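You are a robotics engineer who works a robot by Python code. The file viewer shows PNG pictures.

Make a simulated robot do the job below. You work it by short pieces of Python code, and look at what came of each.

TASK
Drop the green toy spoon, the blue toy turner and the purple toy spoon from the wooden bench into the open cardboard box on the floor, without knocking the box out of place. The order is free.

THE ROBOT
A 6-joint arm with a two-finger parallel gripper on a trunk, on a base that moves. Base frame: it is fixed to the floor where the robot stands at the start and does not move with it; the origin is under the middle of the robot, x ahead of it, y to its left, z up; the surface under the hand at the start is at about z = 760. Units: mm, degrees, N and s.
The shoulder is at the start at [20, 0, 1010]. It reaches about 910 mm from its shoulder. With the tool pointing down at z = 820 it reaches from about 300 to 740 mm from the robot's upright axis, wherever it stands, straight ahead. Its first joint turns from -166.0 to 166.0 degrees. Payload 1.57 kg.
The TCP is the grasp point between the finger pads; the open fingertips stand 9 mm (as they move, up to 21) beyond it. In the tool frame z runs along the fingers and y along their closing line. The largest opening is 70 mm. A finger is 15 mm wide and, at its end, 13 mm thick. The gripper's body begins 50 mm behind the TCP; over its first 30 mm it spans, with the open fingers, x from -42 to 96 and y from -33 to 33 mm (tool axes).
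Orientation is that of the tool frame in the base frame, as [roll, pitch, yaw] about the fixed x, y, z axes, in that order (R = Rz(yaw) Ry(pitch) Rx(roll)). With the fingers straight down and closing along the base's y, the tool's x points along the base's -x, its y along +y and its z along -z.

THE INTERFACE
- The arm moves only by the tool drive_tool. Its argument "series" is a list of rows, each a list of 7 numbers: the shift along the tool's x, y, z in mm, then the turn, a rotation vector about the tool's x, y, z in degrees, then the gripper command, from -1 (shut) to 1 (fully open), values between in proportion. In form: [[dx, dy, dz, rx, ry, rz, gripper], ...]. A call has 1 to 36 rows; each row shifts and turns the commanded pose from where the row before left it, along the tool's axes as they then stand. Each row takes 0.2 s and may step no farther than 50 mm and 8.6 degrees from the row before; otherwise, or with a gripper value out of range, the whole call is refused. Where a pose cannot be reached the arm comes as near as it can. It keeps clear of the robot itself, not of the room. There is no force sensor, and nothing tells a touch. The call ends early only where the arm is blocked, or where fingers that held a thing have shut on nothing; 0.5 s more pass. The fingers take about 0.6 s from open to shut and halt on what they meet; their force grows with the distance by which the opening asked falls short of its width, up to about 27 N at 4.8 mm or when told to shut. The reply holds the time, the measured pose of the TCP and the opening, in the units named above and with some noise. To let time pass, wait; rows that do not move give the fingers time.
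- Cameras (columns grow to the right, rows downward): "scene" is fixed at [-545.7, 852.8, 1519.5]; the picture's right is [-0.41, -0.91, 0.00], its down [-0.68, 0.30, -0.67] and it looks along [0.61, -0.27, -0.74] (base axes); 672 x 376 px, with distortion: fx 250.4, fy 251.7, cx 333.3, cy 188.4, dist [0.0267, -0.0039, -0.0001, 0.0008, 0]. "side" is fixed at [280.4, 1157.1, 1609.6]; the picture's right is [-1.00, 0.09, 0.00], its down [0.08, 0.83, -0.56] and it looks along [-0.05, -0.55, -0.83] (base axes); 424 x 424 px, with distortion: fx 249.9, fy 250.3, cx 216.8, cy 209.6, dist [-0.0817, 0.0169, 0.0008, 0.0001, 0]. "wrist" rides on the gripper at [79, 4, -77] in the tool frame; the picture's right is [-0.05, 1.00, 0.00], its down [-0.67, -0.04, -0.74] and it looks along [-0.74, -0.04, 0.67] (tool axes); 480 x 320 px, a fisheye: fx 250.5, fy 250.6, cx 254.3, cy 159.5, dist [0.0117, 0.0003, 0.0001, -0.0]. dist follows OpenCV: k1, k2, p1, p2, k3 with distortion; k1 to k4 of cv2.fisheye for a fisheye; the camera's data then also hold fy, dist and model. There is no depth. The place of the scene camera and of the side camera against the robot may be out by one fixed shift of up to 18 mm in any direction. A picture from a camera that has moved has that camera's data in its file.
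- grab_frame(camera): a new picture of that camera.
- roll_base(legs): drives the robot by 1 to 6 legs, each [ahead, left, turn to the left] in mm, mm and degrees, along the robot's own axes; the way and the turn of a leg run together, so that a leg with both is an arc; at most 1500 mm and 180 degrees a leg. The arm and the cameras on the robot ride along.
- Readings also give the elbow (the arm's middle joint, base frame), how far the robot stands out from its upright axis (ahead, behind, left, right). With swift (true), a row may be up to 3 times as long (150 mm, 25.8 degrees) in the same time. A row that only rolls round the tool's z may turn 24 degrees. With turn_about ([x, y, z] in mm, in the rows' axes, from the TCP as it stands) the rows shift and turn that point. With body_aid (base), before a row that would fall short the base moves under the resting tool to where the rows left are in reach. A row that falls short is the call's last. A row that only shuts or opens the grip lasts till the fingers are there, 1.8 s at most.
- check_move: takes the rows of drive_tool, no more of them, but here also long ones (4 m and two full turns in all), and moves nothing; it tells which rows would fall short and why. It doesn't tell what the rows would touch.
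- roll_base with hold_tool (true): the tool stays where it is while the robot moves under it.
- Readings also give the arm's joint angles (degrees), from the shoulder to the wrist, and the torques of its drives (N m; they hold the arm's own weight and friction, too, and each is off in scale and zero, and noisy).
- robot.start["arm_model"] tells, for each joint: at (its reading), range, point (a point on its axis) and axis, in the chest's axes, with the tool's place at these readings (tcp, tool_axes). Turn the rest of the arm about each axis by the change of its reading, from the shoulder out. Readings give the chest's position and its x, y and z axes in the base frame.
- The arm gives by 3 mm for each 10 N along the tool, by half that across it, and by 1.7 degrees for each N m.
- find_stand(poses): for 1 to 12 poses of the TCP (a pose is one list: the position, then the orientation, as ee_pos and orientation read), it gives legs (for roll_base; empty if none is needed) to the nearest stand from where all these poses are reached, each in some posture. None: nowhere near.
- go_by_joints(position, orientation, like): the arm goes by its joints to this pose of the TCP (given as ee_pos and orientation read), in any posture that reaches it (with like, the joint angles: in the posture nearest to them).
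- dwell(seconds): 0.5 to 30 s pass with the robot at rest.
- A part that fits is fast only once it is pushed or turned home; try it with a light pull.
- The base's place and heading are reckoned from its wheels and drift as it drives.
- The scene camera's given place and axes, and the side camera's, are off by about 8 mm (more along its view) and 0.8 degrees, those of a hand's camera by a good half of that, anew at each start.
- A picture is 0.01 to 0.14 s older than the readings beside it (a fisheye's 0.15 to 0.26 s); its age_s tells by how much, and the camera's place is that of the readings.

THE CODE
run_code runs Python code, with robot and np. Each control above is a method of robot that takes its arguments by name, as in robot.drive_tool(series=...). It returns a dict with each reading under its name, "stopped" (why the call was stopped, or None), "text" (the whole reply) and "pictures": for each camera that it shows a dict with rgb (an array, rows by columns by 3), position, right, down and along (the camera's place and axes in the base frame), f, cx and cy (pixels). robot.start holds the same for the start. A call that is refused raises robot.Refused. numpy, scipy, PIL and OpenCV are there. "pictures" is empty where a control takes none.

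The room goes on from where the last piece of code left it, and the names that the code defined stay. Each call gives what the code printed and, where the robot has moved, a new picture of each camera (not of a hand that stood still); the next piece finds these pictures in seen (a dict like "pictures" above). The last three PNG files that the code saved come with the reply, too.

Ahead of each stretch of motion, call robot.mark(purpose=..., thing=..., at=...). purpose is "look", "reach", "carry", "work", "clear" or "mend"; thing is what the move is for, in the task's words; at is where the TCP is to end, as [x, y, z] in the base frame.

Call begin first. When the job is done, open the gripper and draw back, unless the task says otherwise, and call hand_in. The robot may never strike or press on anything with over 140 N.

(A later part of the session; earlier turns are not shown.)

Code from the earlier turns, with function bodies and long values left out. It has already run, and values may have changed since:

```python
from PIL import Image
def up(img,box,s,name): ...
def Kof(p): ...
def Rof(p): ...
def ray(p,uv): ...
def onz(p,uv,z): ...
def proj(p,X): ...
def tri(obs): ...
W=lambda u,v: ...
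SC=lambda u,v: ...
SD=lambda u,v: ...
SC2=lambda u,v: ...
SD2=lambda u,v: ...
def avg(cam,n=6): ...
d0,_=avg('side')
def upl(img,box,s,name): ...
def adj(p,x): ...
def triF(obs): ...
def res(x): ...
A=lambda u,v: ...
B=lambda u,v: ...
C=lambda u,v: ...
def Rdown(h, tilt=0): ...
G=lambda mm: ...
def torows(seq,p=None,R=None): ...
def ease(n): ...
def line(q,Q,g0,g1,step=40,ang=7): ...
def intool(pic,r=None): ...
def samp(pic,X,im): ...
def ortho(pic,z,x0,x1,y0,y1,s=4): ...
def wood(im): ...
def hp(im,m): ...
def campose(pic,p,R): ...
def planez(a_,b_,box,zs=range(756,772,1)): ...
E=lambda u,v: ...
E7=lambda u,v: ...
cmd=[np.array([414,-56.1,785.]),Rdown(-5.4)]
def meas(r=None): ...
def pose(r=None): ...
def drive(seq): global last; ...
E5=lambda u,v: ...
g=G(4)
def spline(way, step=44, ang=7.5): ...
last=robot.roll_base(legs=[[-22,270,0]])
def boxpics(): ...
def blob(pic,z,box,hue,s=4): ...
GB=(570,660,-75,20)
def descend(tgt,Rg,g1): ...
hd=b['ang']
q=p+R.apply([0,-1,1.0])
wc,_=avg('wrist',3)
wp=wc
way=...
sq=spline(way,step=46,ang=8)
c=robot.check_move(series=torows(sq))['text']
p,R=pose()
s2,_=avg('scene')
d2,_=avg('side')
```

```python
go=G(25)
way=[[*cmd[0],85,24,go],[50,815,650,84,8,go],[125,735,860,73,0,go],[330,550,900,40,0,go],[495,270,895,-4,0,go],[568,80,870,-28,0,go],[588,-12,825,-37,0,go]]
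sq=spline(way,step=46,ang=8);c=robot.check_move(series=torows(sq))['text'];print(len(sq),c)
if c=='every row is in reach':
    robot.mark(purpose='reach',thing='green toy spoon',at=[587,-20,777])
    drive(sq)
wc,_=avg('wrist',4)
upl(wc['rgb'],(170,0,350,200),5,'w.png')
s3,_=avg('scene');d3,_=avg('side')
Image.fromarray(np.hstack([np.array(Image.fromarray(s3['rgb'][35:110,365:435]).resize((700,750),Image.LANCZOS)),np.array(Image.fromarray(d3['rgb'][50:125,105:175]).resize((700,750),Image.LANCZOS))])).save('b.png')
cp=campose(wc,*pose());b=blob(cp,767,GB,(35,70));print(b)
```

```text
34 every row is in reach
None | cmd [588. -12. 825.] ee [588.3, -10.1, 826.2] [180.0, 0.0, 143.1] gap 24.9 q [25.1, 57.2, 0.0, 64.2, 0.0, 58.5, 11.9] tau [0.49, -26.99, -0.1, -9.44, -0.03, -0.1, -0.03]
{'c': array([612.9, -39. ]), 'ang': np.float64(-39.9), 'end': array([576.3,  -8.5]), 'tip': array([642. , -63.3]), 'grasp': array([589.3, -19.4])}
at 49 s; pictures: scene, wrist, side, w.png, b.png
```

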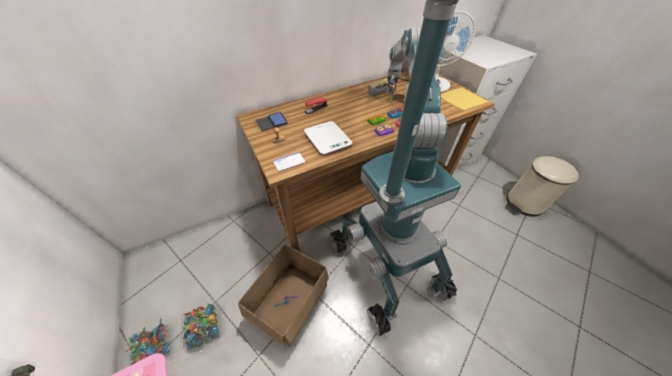

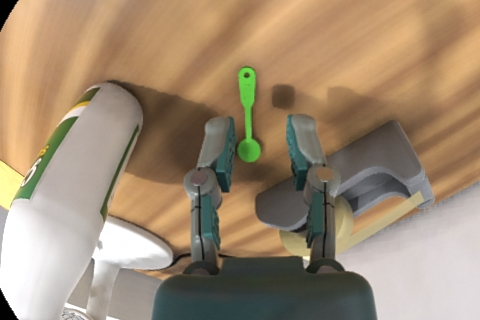

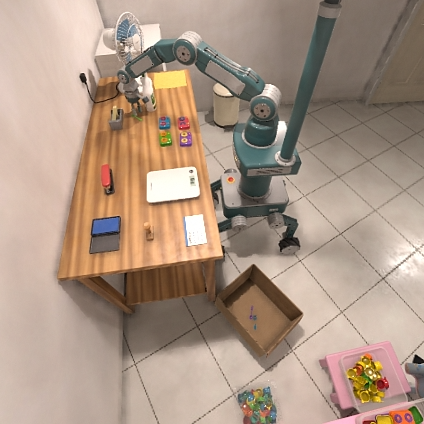

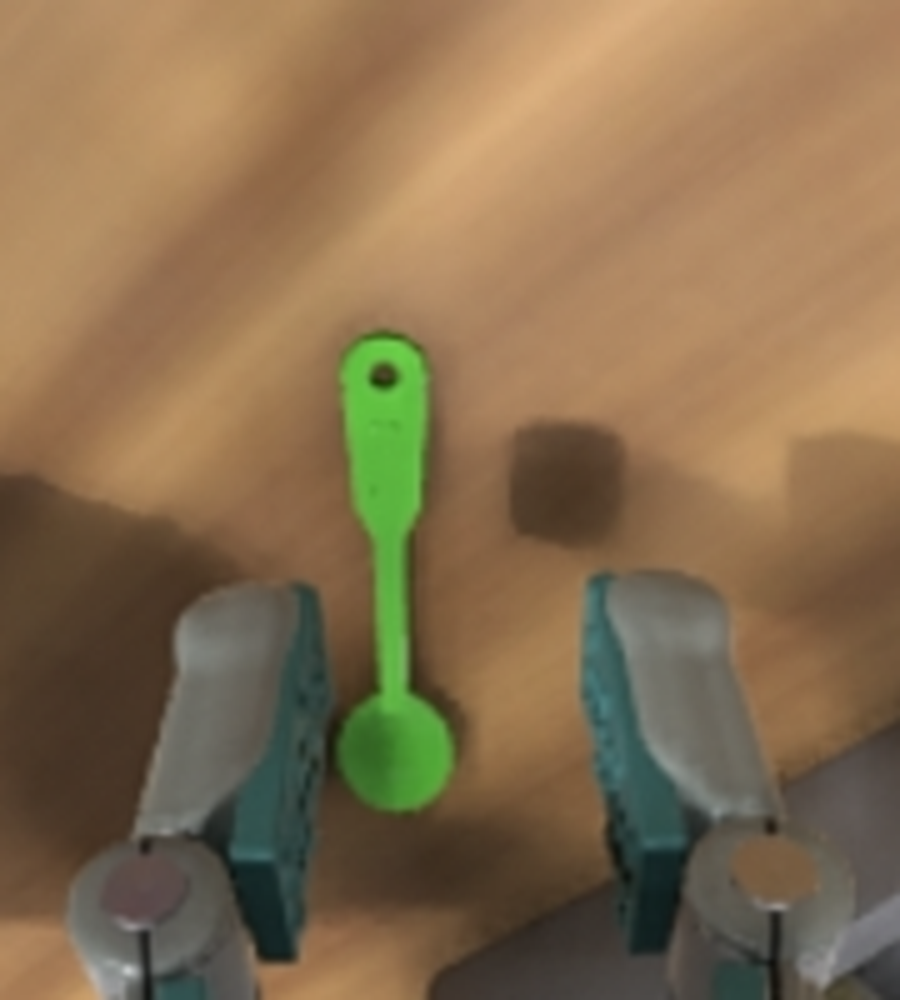

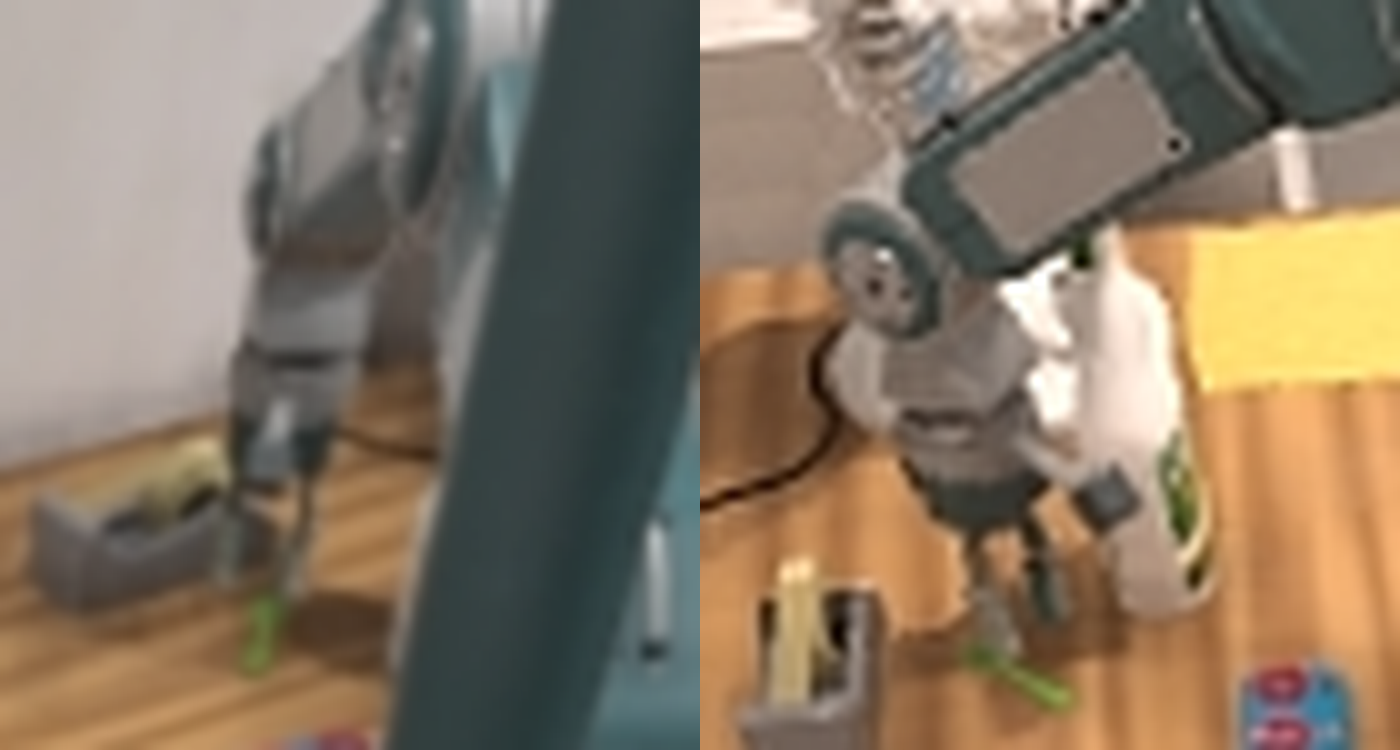

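```python
hd=b['ang'];Rg=Rdown(hd);tgt=np.r_[b['grasp'],776.3]-Rg.apply([-1,4,0]);print(tgt)
robot.mark(purpose='reach',thing='green toy spoon',at=tgt.round(1).tolist())
drive(descend(tgt,Rg,G(25)))
wc,_=avg('wrist',3)
upl(wc['rgb'],(170,40,350,240),5,'w.png')
```

```text
[585.96703632 -21.82721098 776.3       ]
None | cmd [586.  -21.8 776.3] ee [585.2, -22.1, 780.8] [-180.0, -0.3, 140.3] gap 24.9 q [26.2, 61.9, 0.0, 62.9, 0.1, 55.2, 13.7] tau [2.48, -24.58, -0.33, -8.23, -0.34, -0.36, -0.04]
at 50 s; pictures: scene, wrist, side, w.png
```

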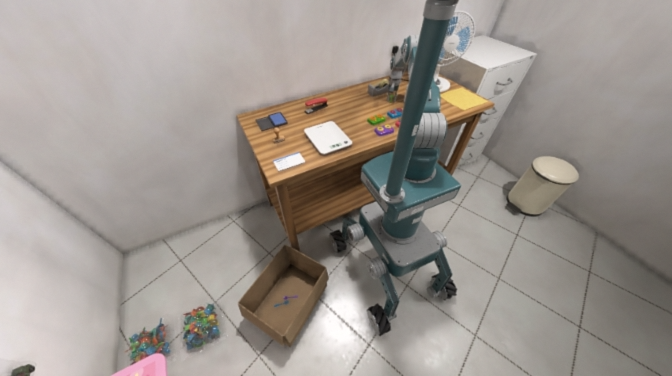

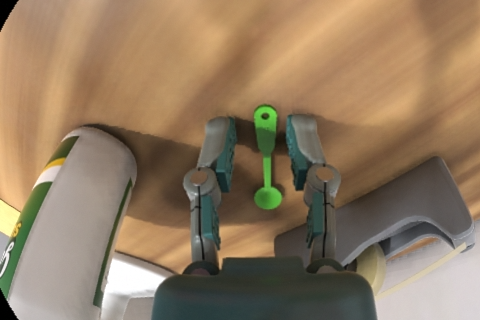

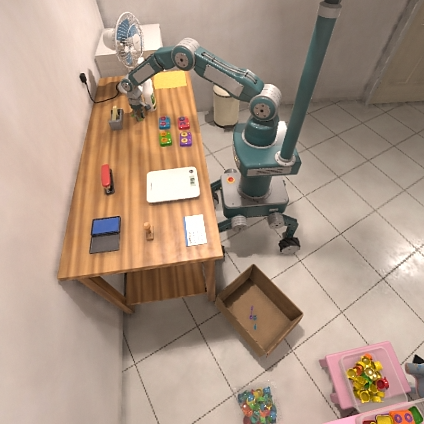

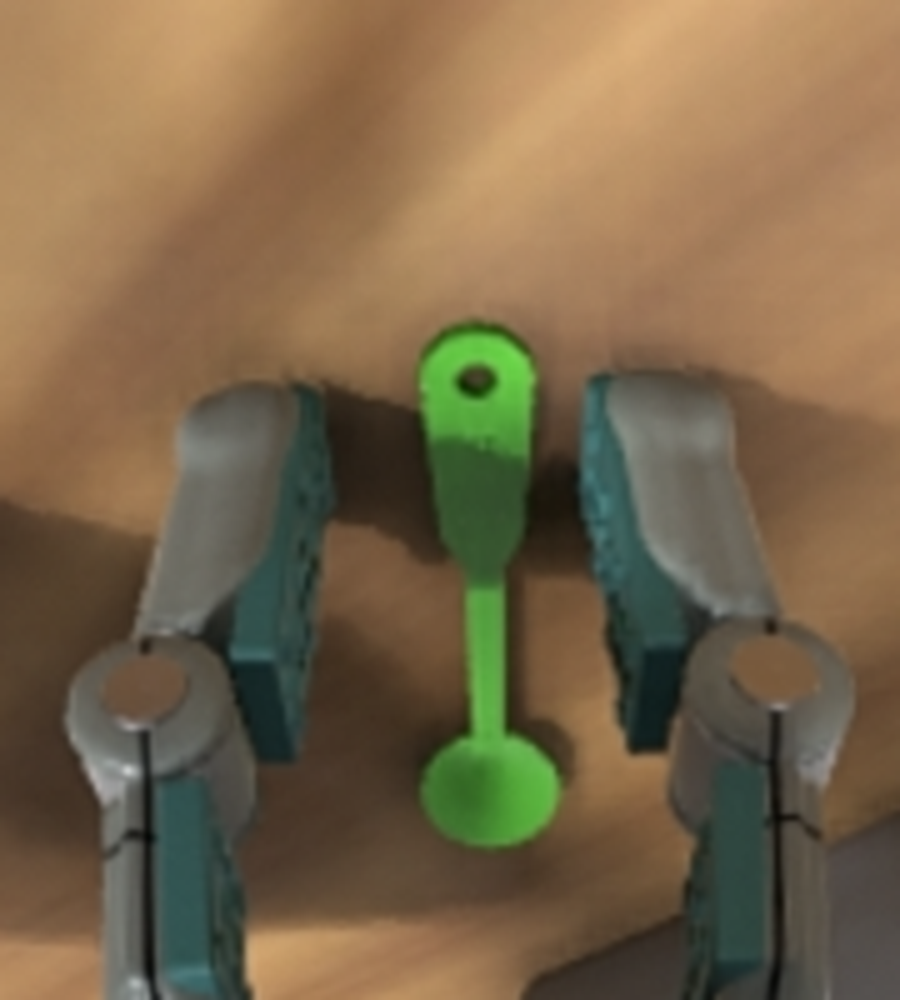

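```python
q,R=pose()
drive([(q,R,g)])
if 7<last['finger_gap']<13:
    robot.mark(purpose='carry',thing='green toy spoon',at=[15,850,350])
    drive([(q+d,R,g) for d in ([0,0,2],[0,0,10],[0,5,30],[-1,19,56],[-4,38,75])])
wc,_=avg('wrist',3)
upl(wc['rgb'],(170,40,350,240),4,'w.png')
```

```text
None | cmd [586.  -21.8 776.3] ee [585.0, -22.4, 781.1] [180.0, 0.0, 140.3] gap 11.3 q [26.2, 61.9, 0.0, 63.0, 0.0, 55.1, 13.7] tau [0.16, -23.24, -0.48, -7.43, 0.04, -0.4, -0.12]
None | cmd [582.   16.2 851.3] ee [582.1, 15.1, 853.1] [180.0, -0.1, 140.3] gap 11.3 q [23.2, 52.3, 0.0, 69.4, 0.0, 58.3, 16.7] tau [0.98, -25.74, -0.41, -9.36, 0.04, 0.05, -0.04]
at 53 s; pictures: scene, wrist, side, w.png
```

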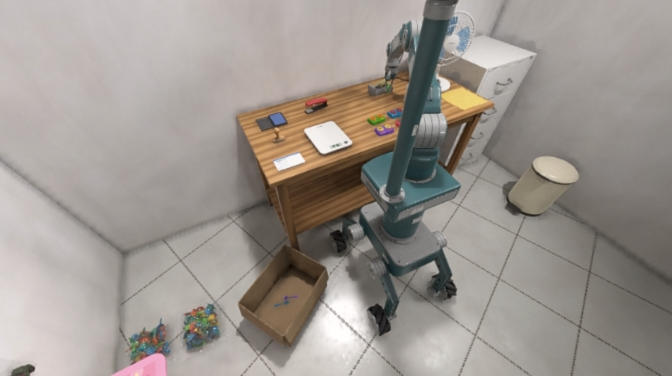

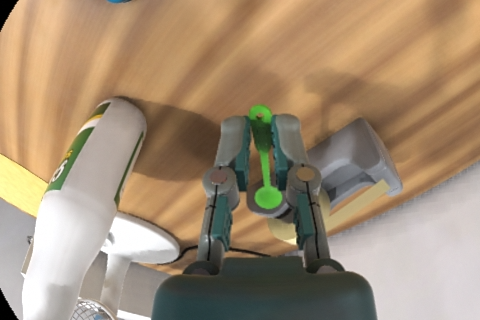

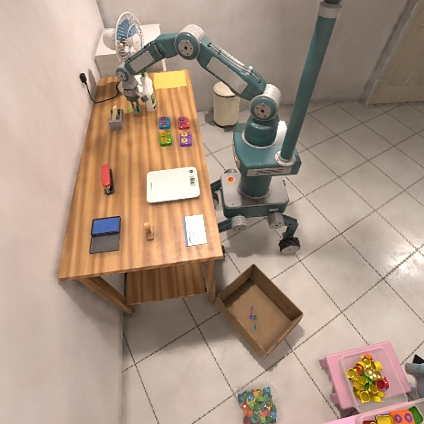

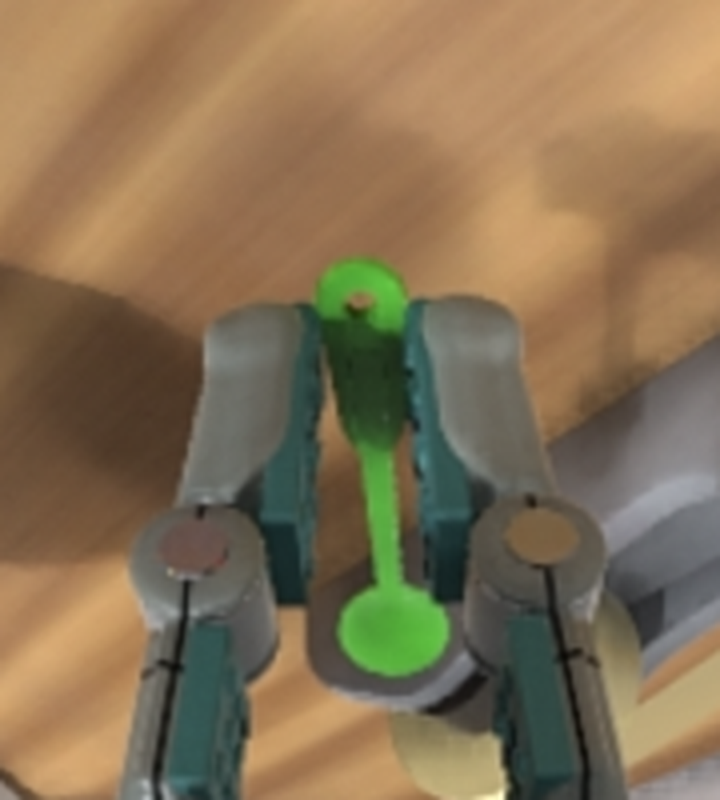

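```python
way=[[*cmd[0],hd,0,g],[495,270,895,-4,0,g],[330,550,900,40,0,g],[122,735,860,73,0,g],[35,815,650,86,8,g],[10,855,352,88.5,23,g]]
sq=spline(way,step=45,ang=8);c=robot.check_move(series=torows(sq))['text'];print(len(sq),c)
if c=='every row is in reach':
    robot.mark(purpose='carry',thing='green toy spoon',at=[10,855,352])
    drive(sq)
```

```text
34 every row is in reach
None | cmd [ 10. 855. 352.] ee [6.2, 856.9, 356.2] [179.9, 22.9, -91.5] gap 11.3 q [-89.0, 112.5, 0.0, 40.4, -2.5, 4.0, 3.2] tau [0.57, -24.67, -0.44, -6.5, -0.05, -0.58, -0.09]
at 61 s; pictures: scene, wrist, side
```

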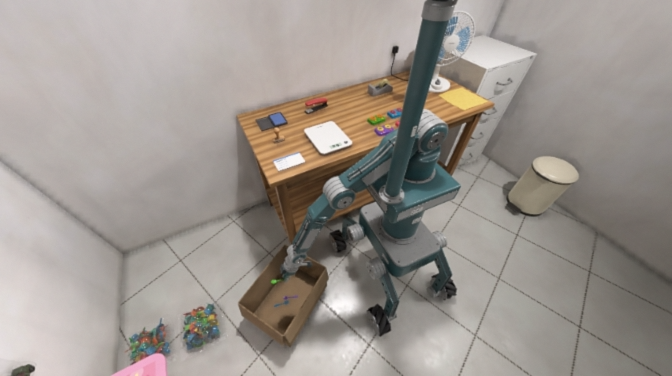

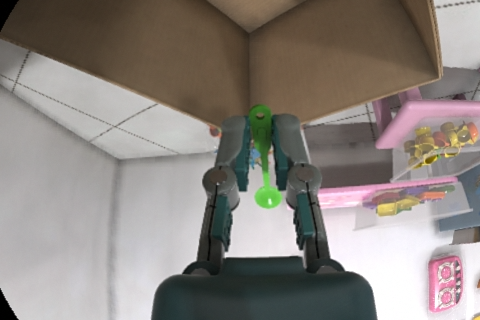

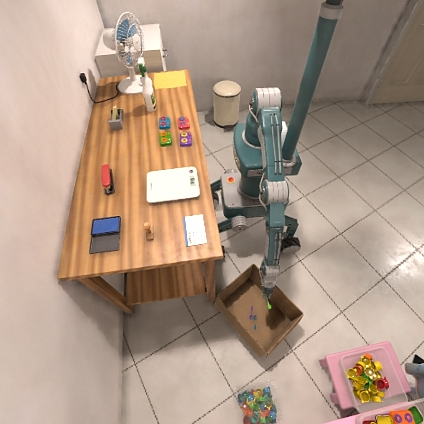

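```python
robot.mark(purpose='clear',thing='green toy spoon',at=[15,790,600])
p,R=pose()
sq=[(p,R,1)]+line([15,790,600],Rdown(88.5,8),1,1)
c=robot.check_move(series=torows(sq))['text'];print(c)
drive(sq)
boxpics()
s4,_=avg('scene');d4,_=avg('side')
Image.fromarray(np.hstack([d0['rgb'],d4['rgb']])).resize((1696,848),Image.LANCZOS).save('cmp.png')
a=d0['rgb'].astype(float);b_=d4['rgb'].astype(float);b_*=np.median(a/(b_+1),axis=(0,1))
Image.fromarray(np.clip(np.abs(a-b_)*4,0,255).astype(np.uint8)).resize((1060,1060)).save('diff.png')
```

```text
every row is in reach
None | cmd [ 15. 790. 600.] ee [10.3, 792.0, 604.2] [179.8, 8.1, -91.3] gap 70.0 q [-88.3, 66.0, 0.0, 95.2, 1.1, 10.5, -1.3] tau [0.76, -23.86, -0.07, -5.21, -0.09, -0.13, -0.05]
at 64 s; pictures: scene, wrist, side, box.png, cmp.png, diff.png
```

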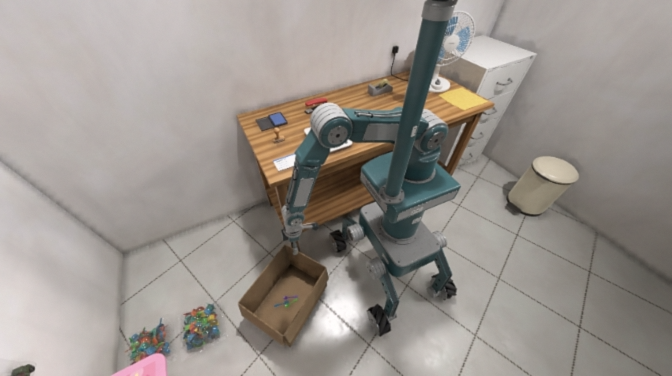

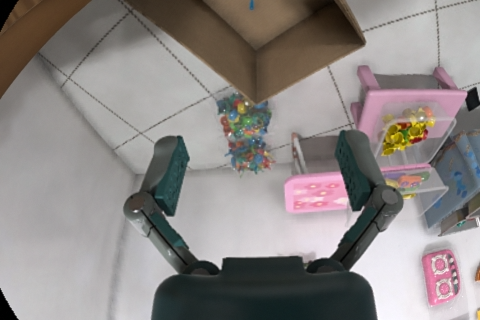

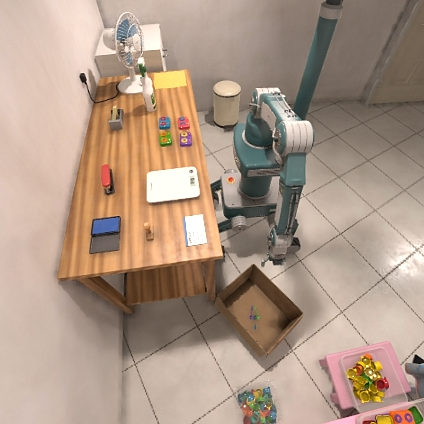

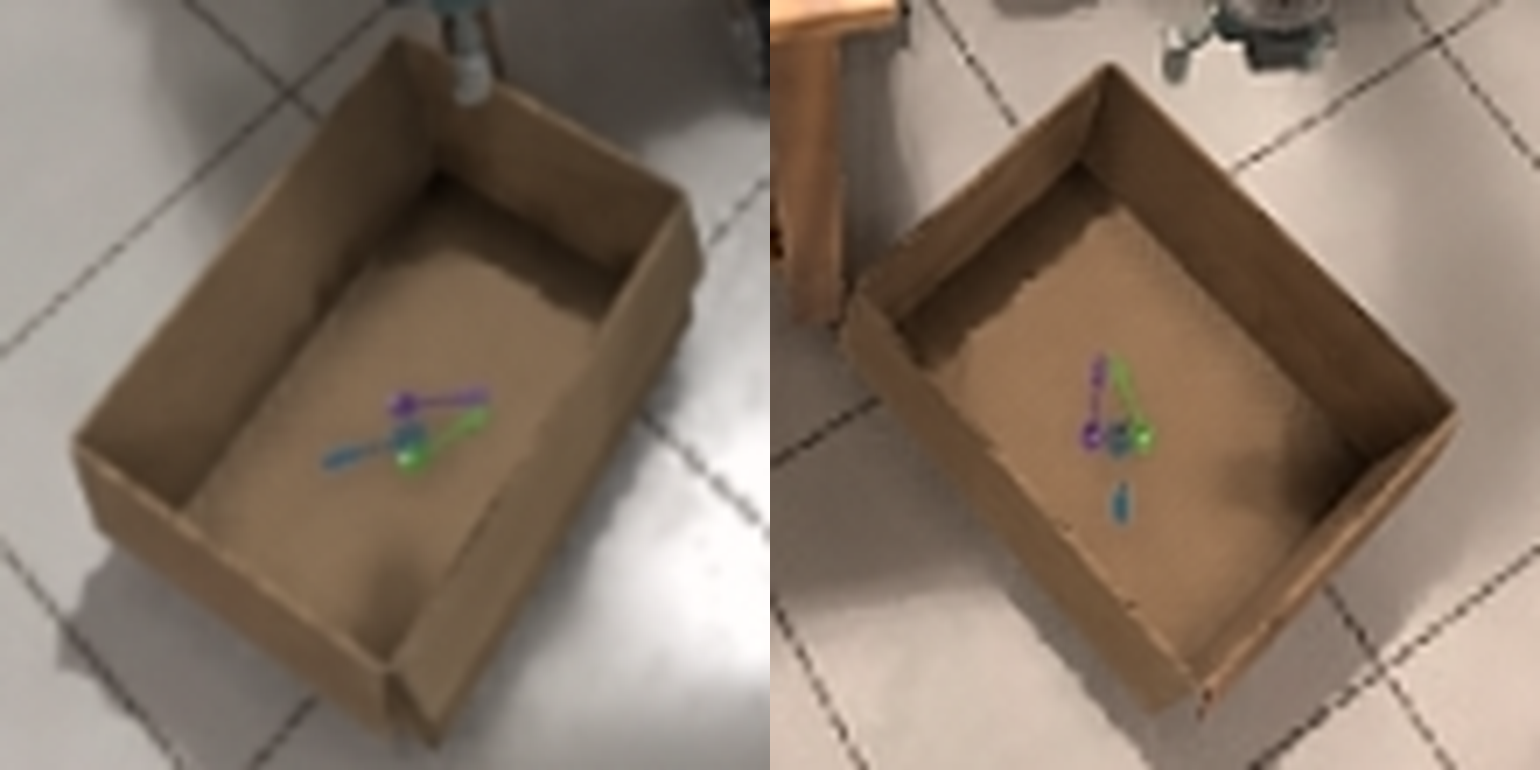

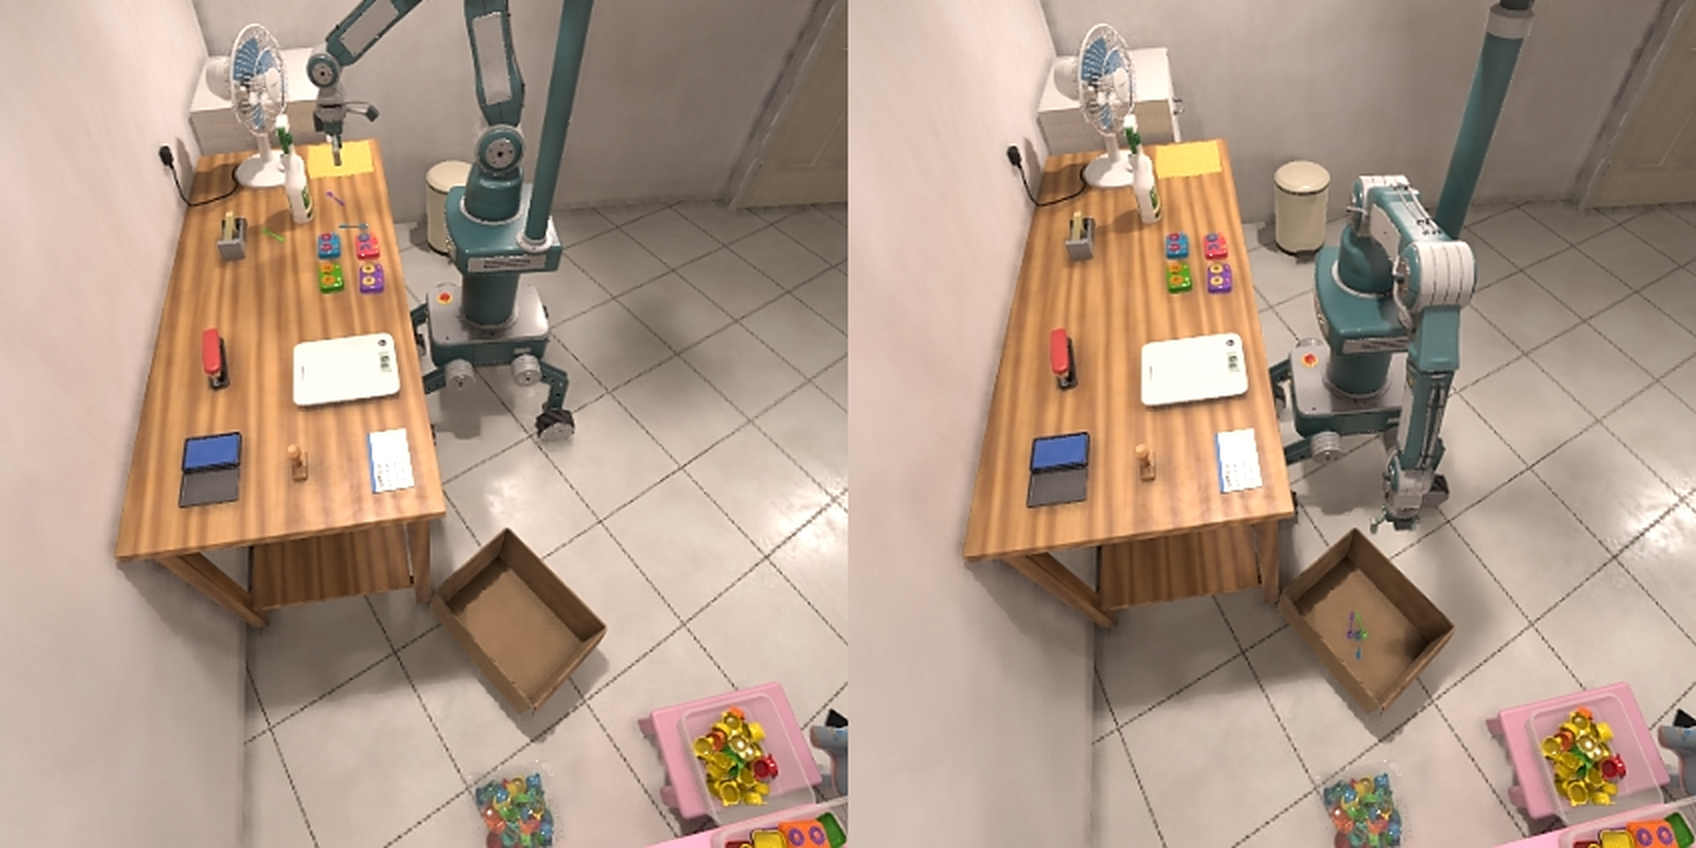

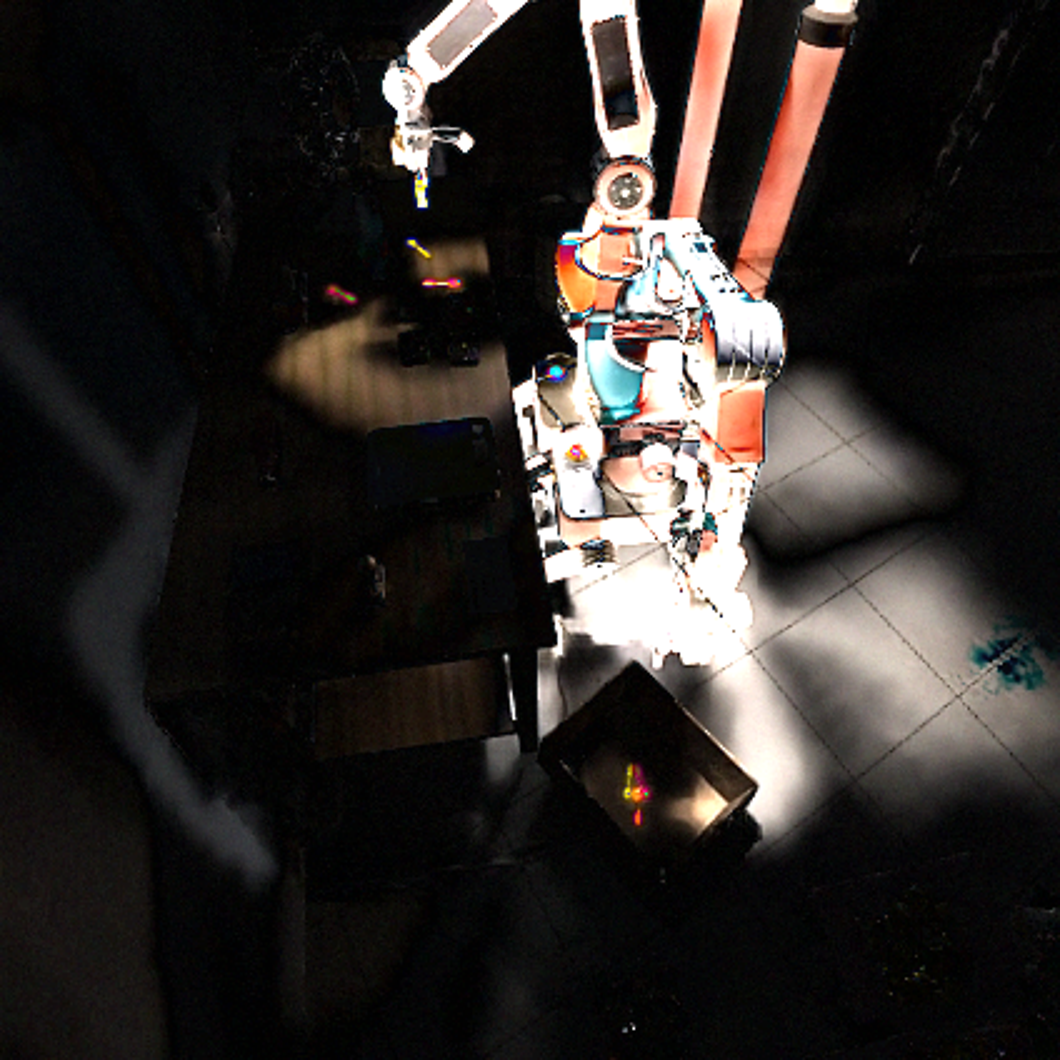

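Request:
hand_in()

```text
Handed in.
```

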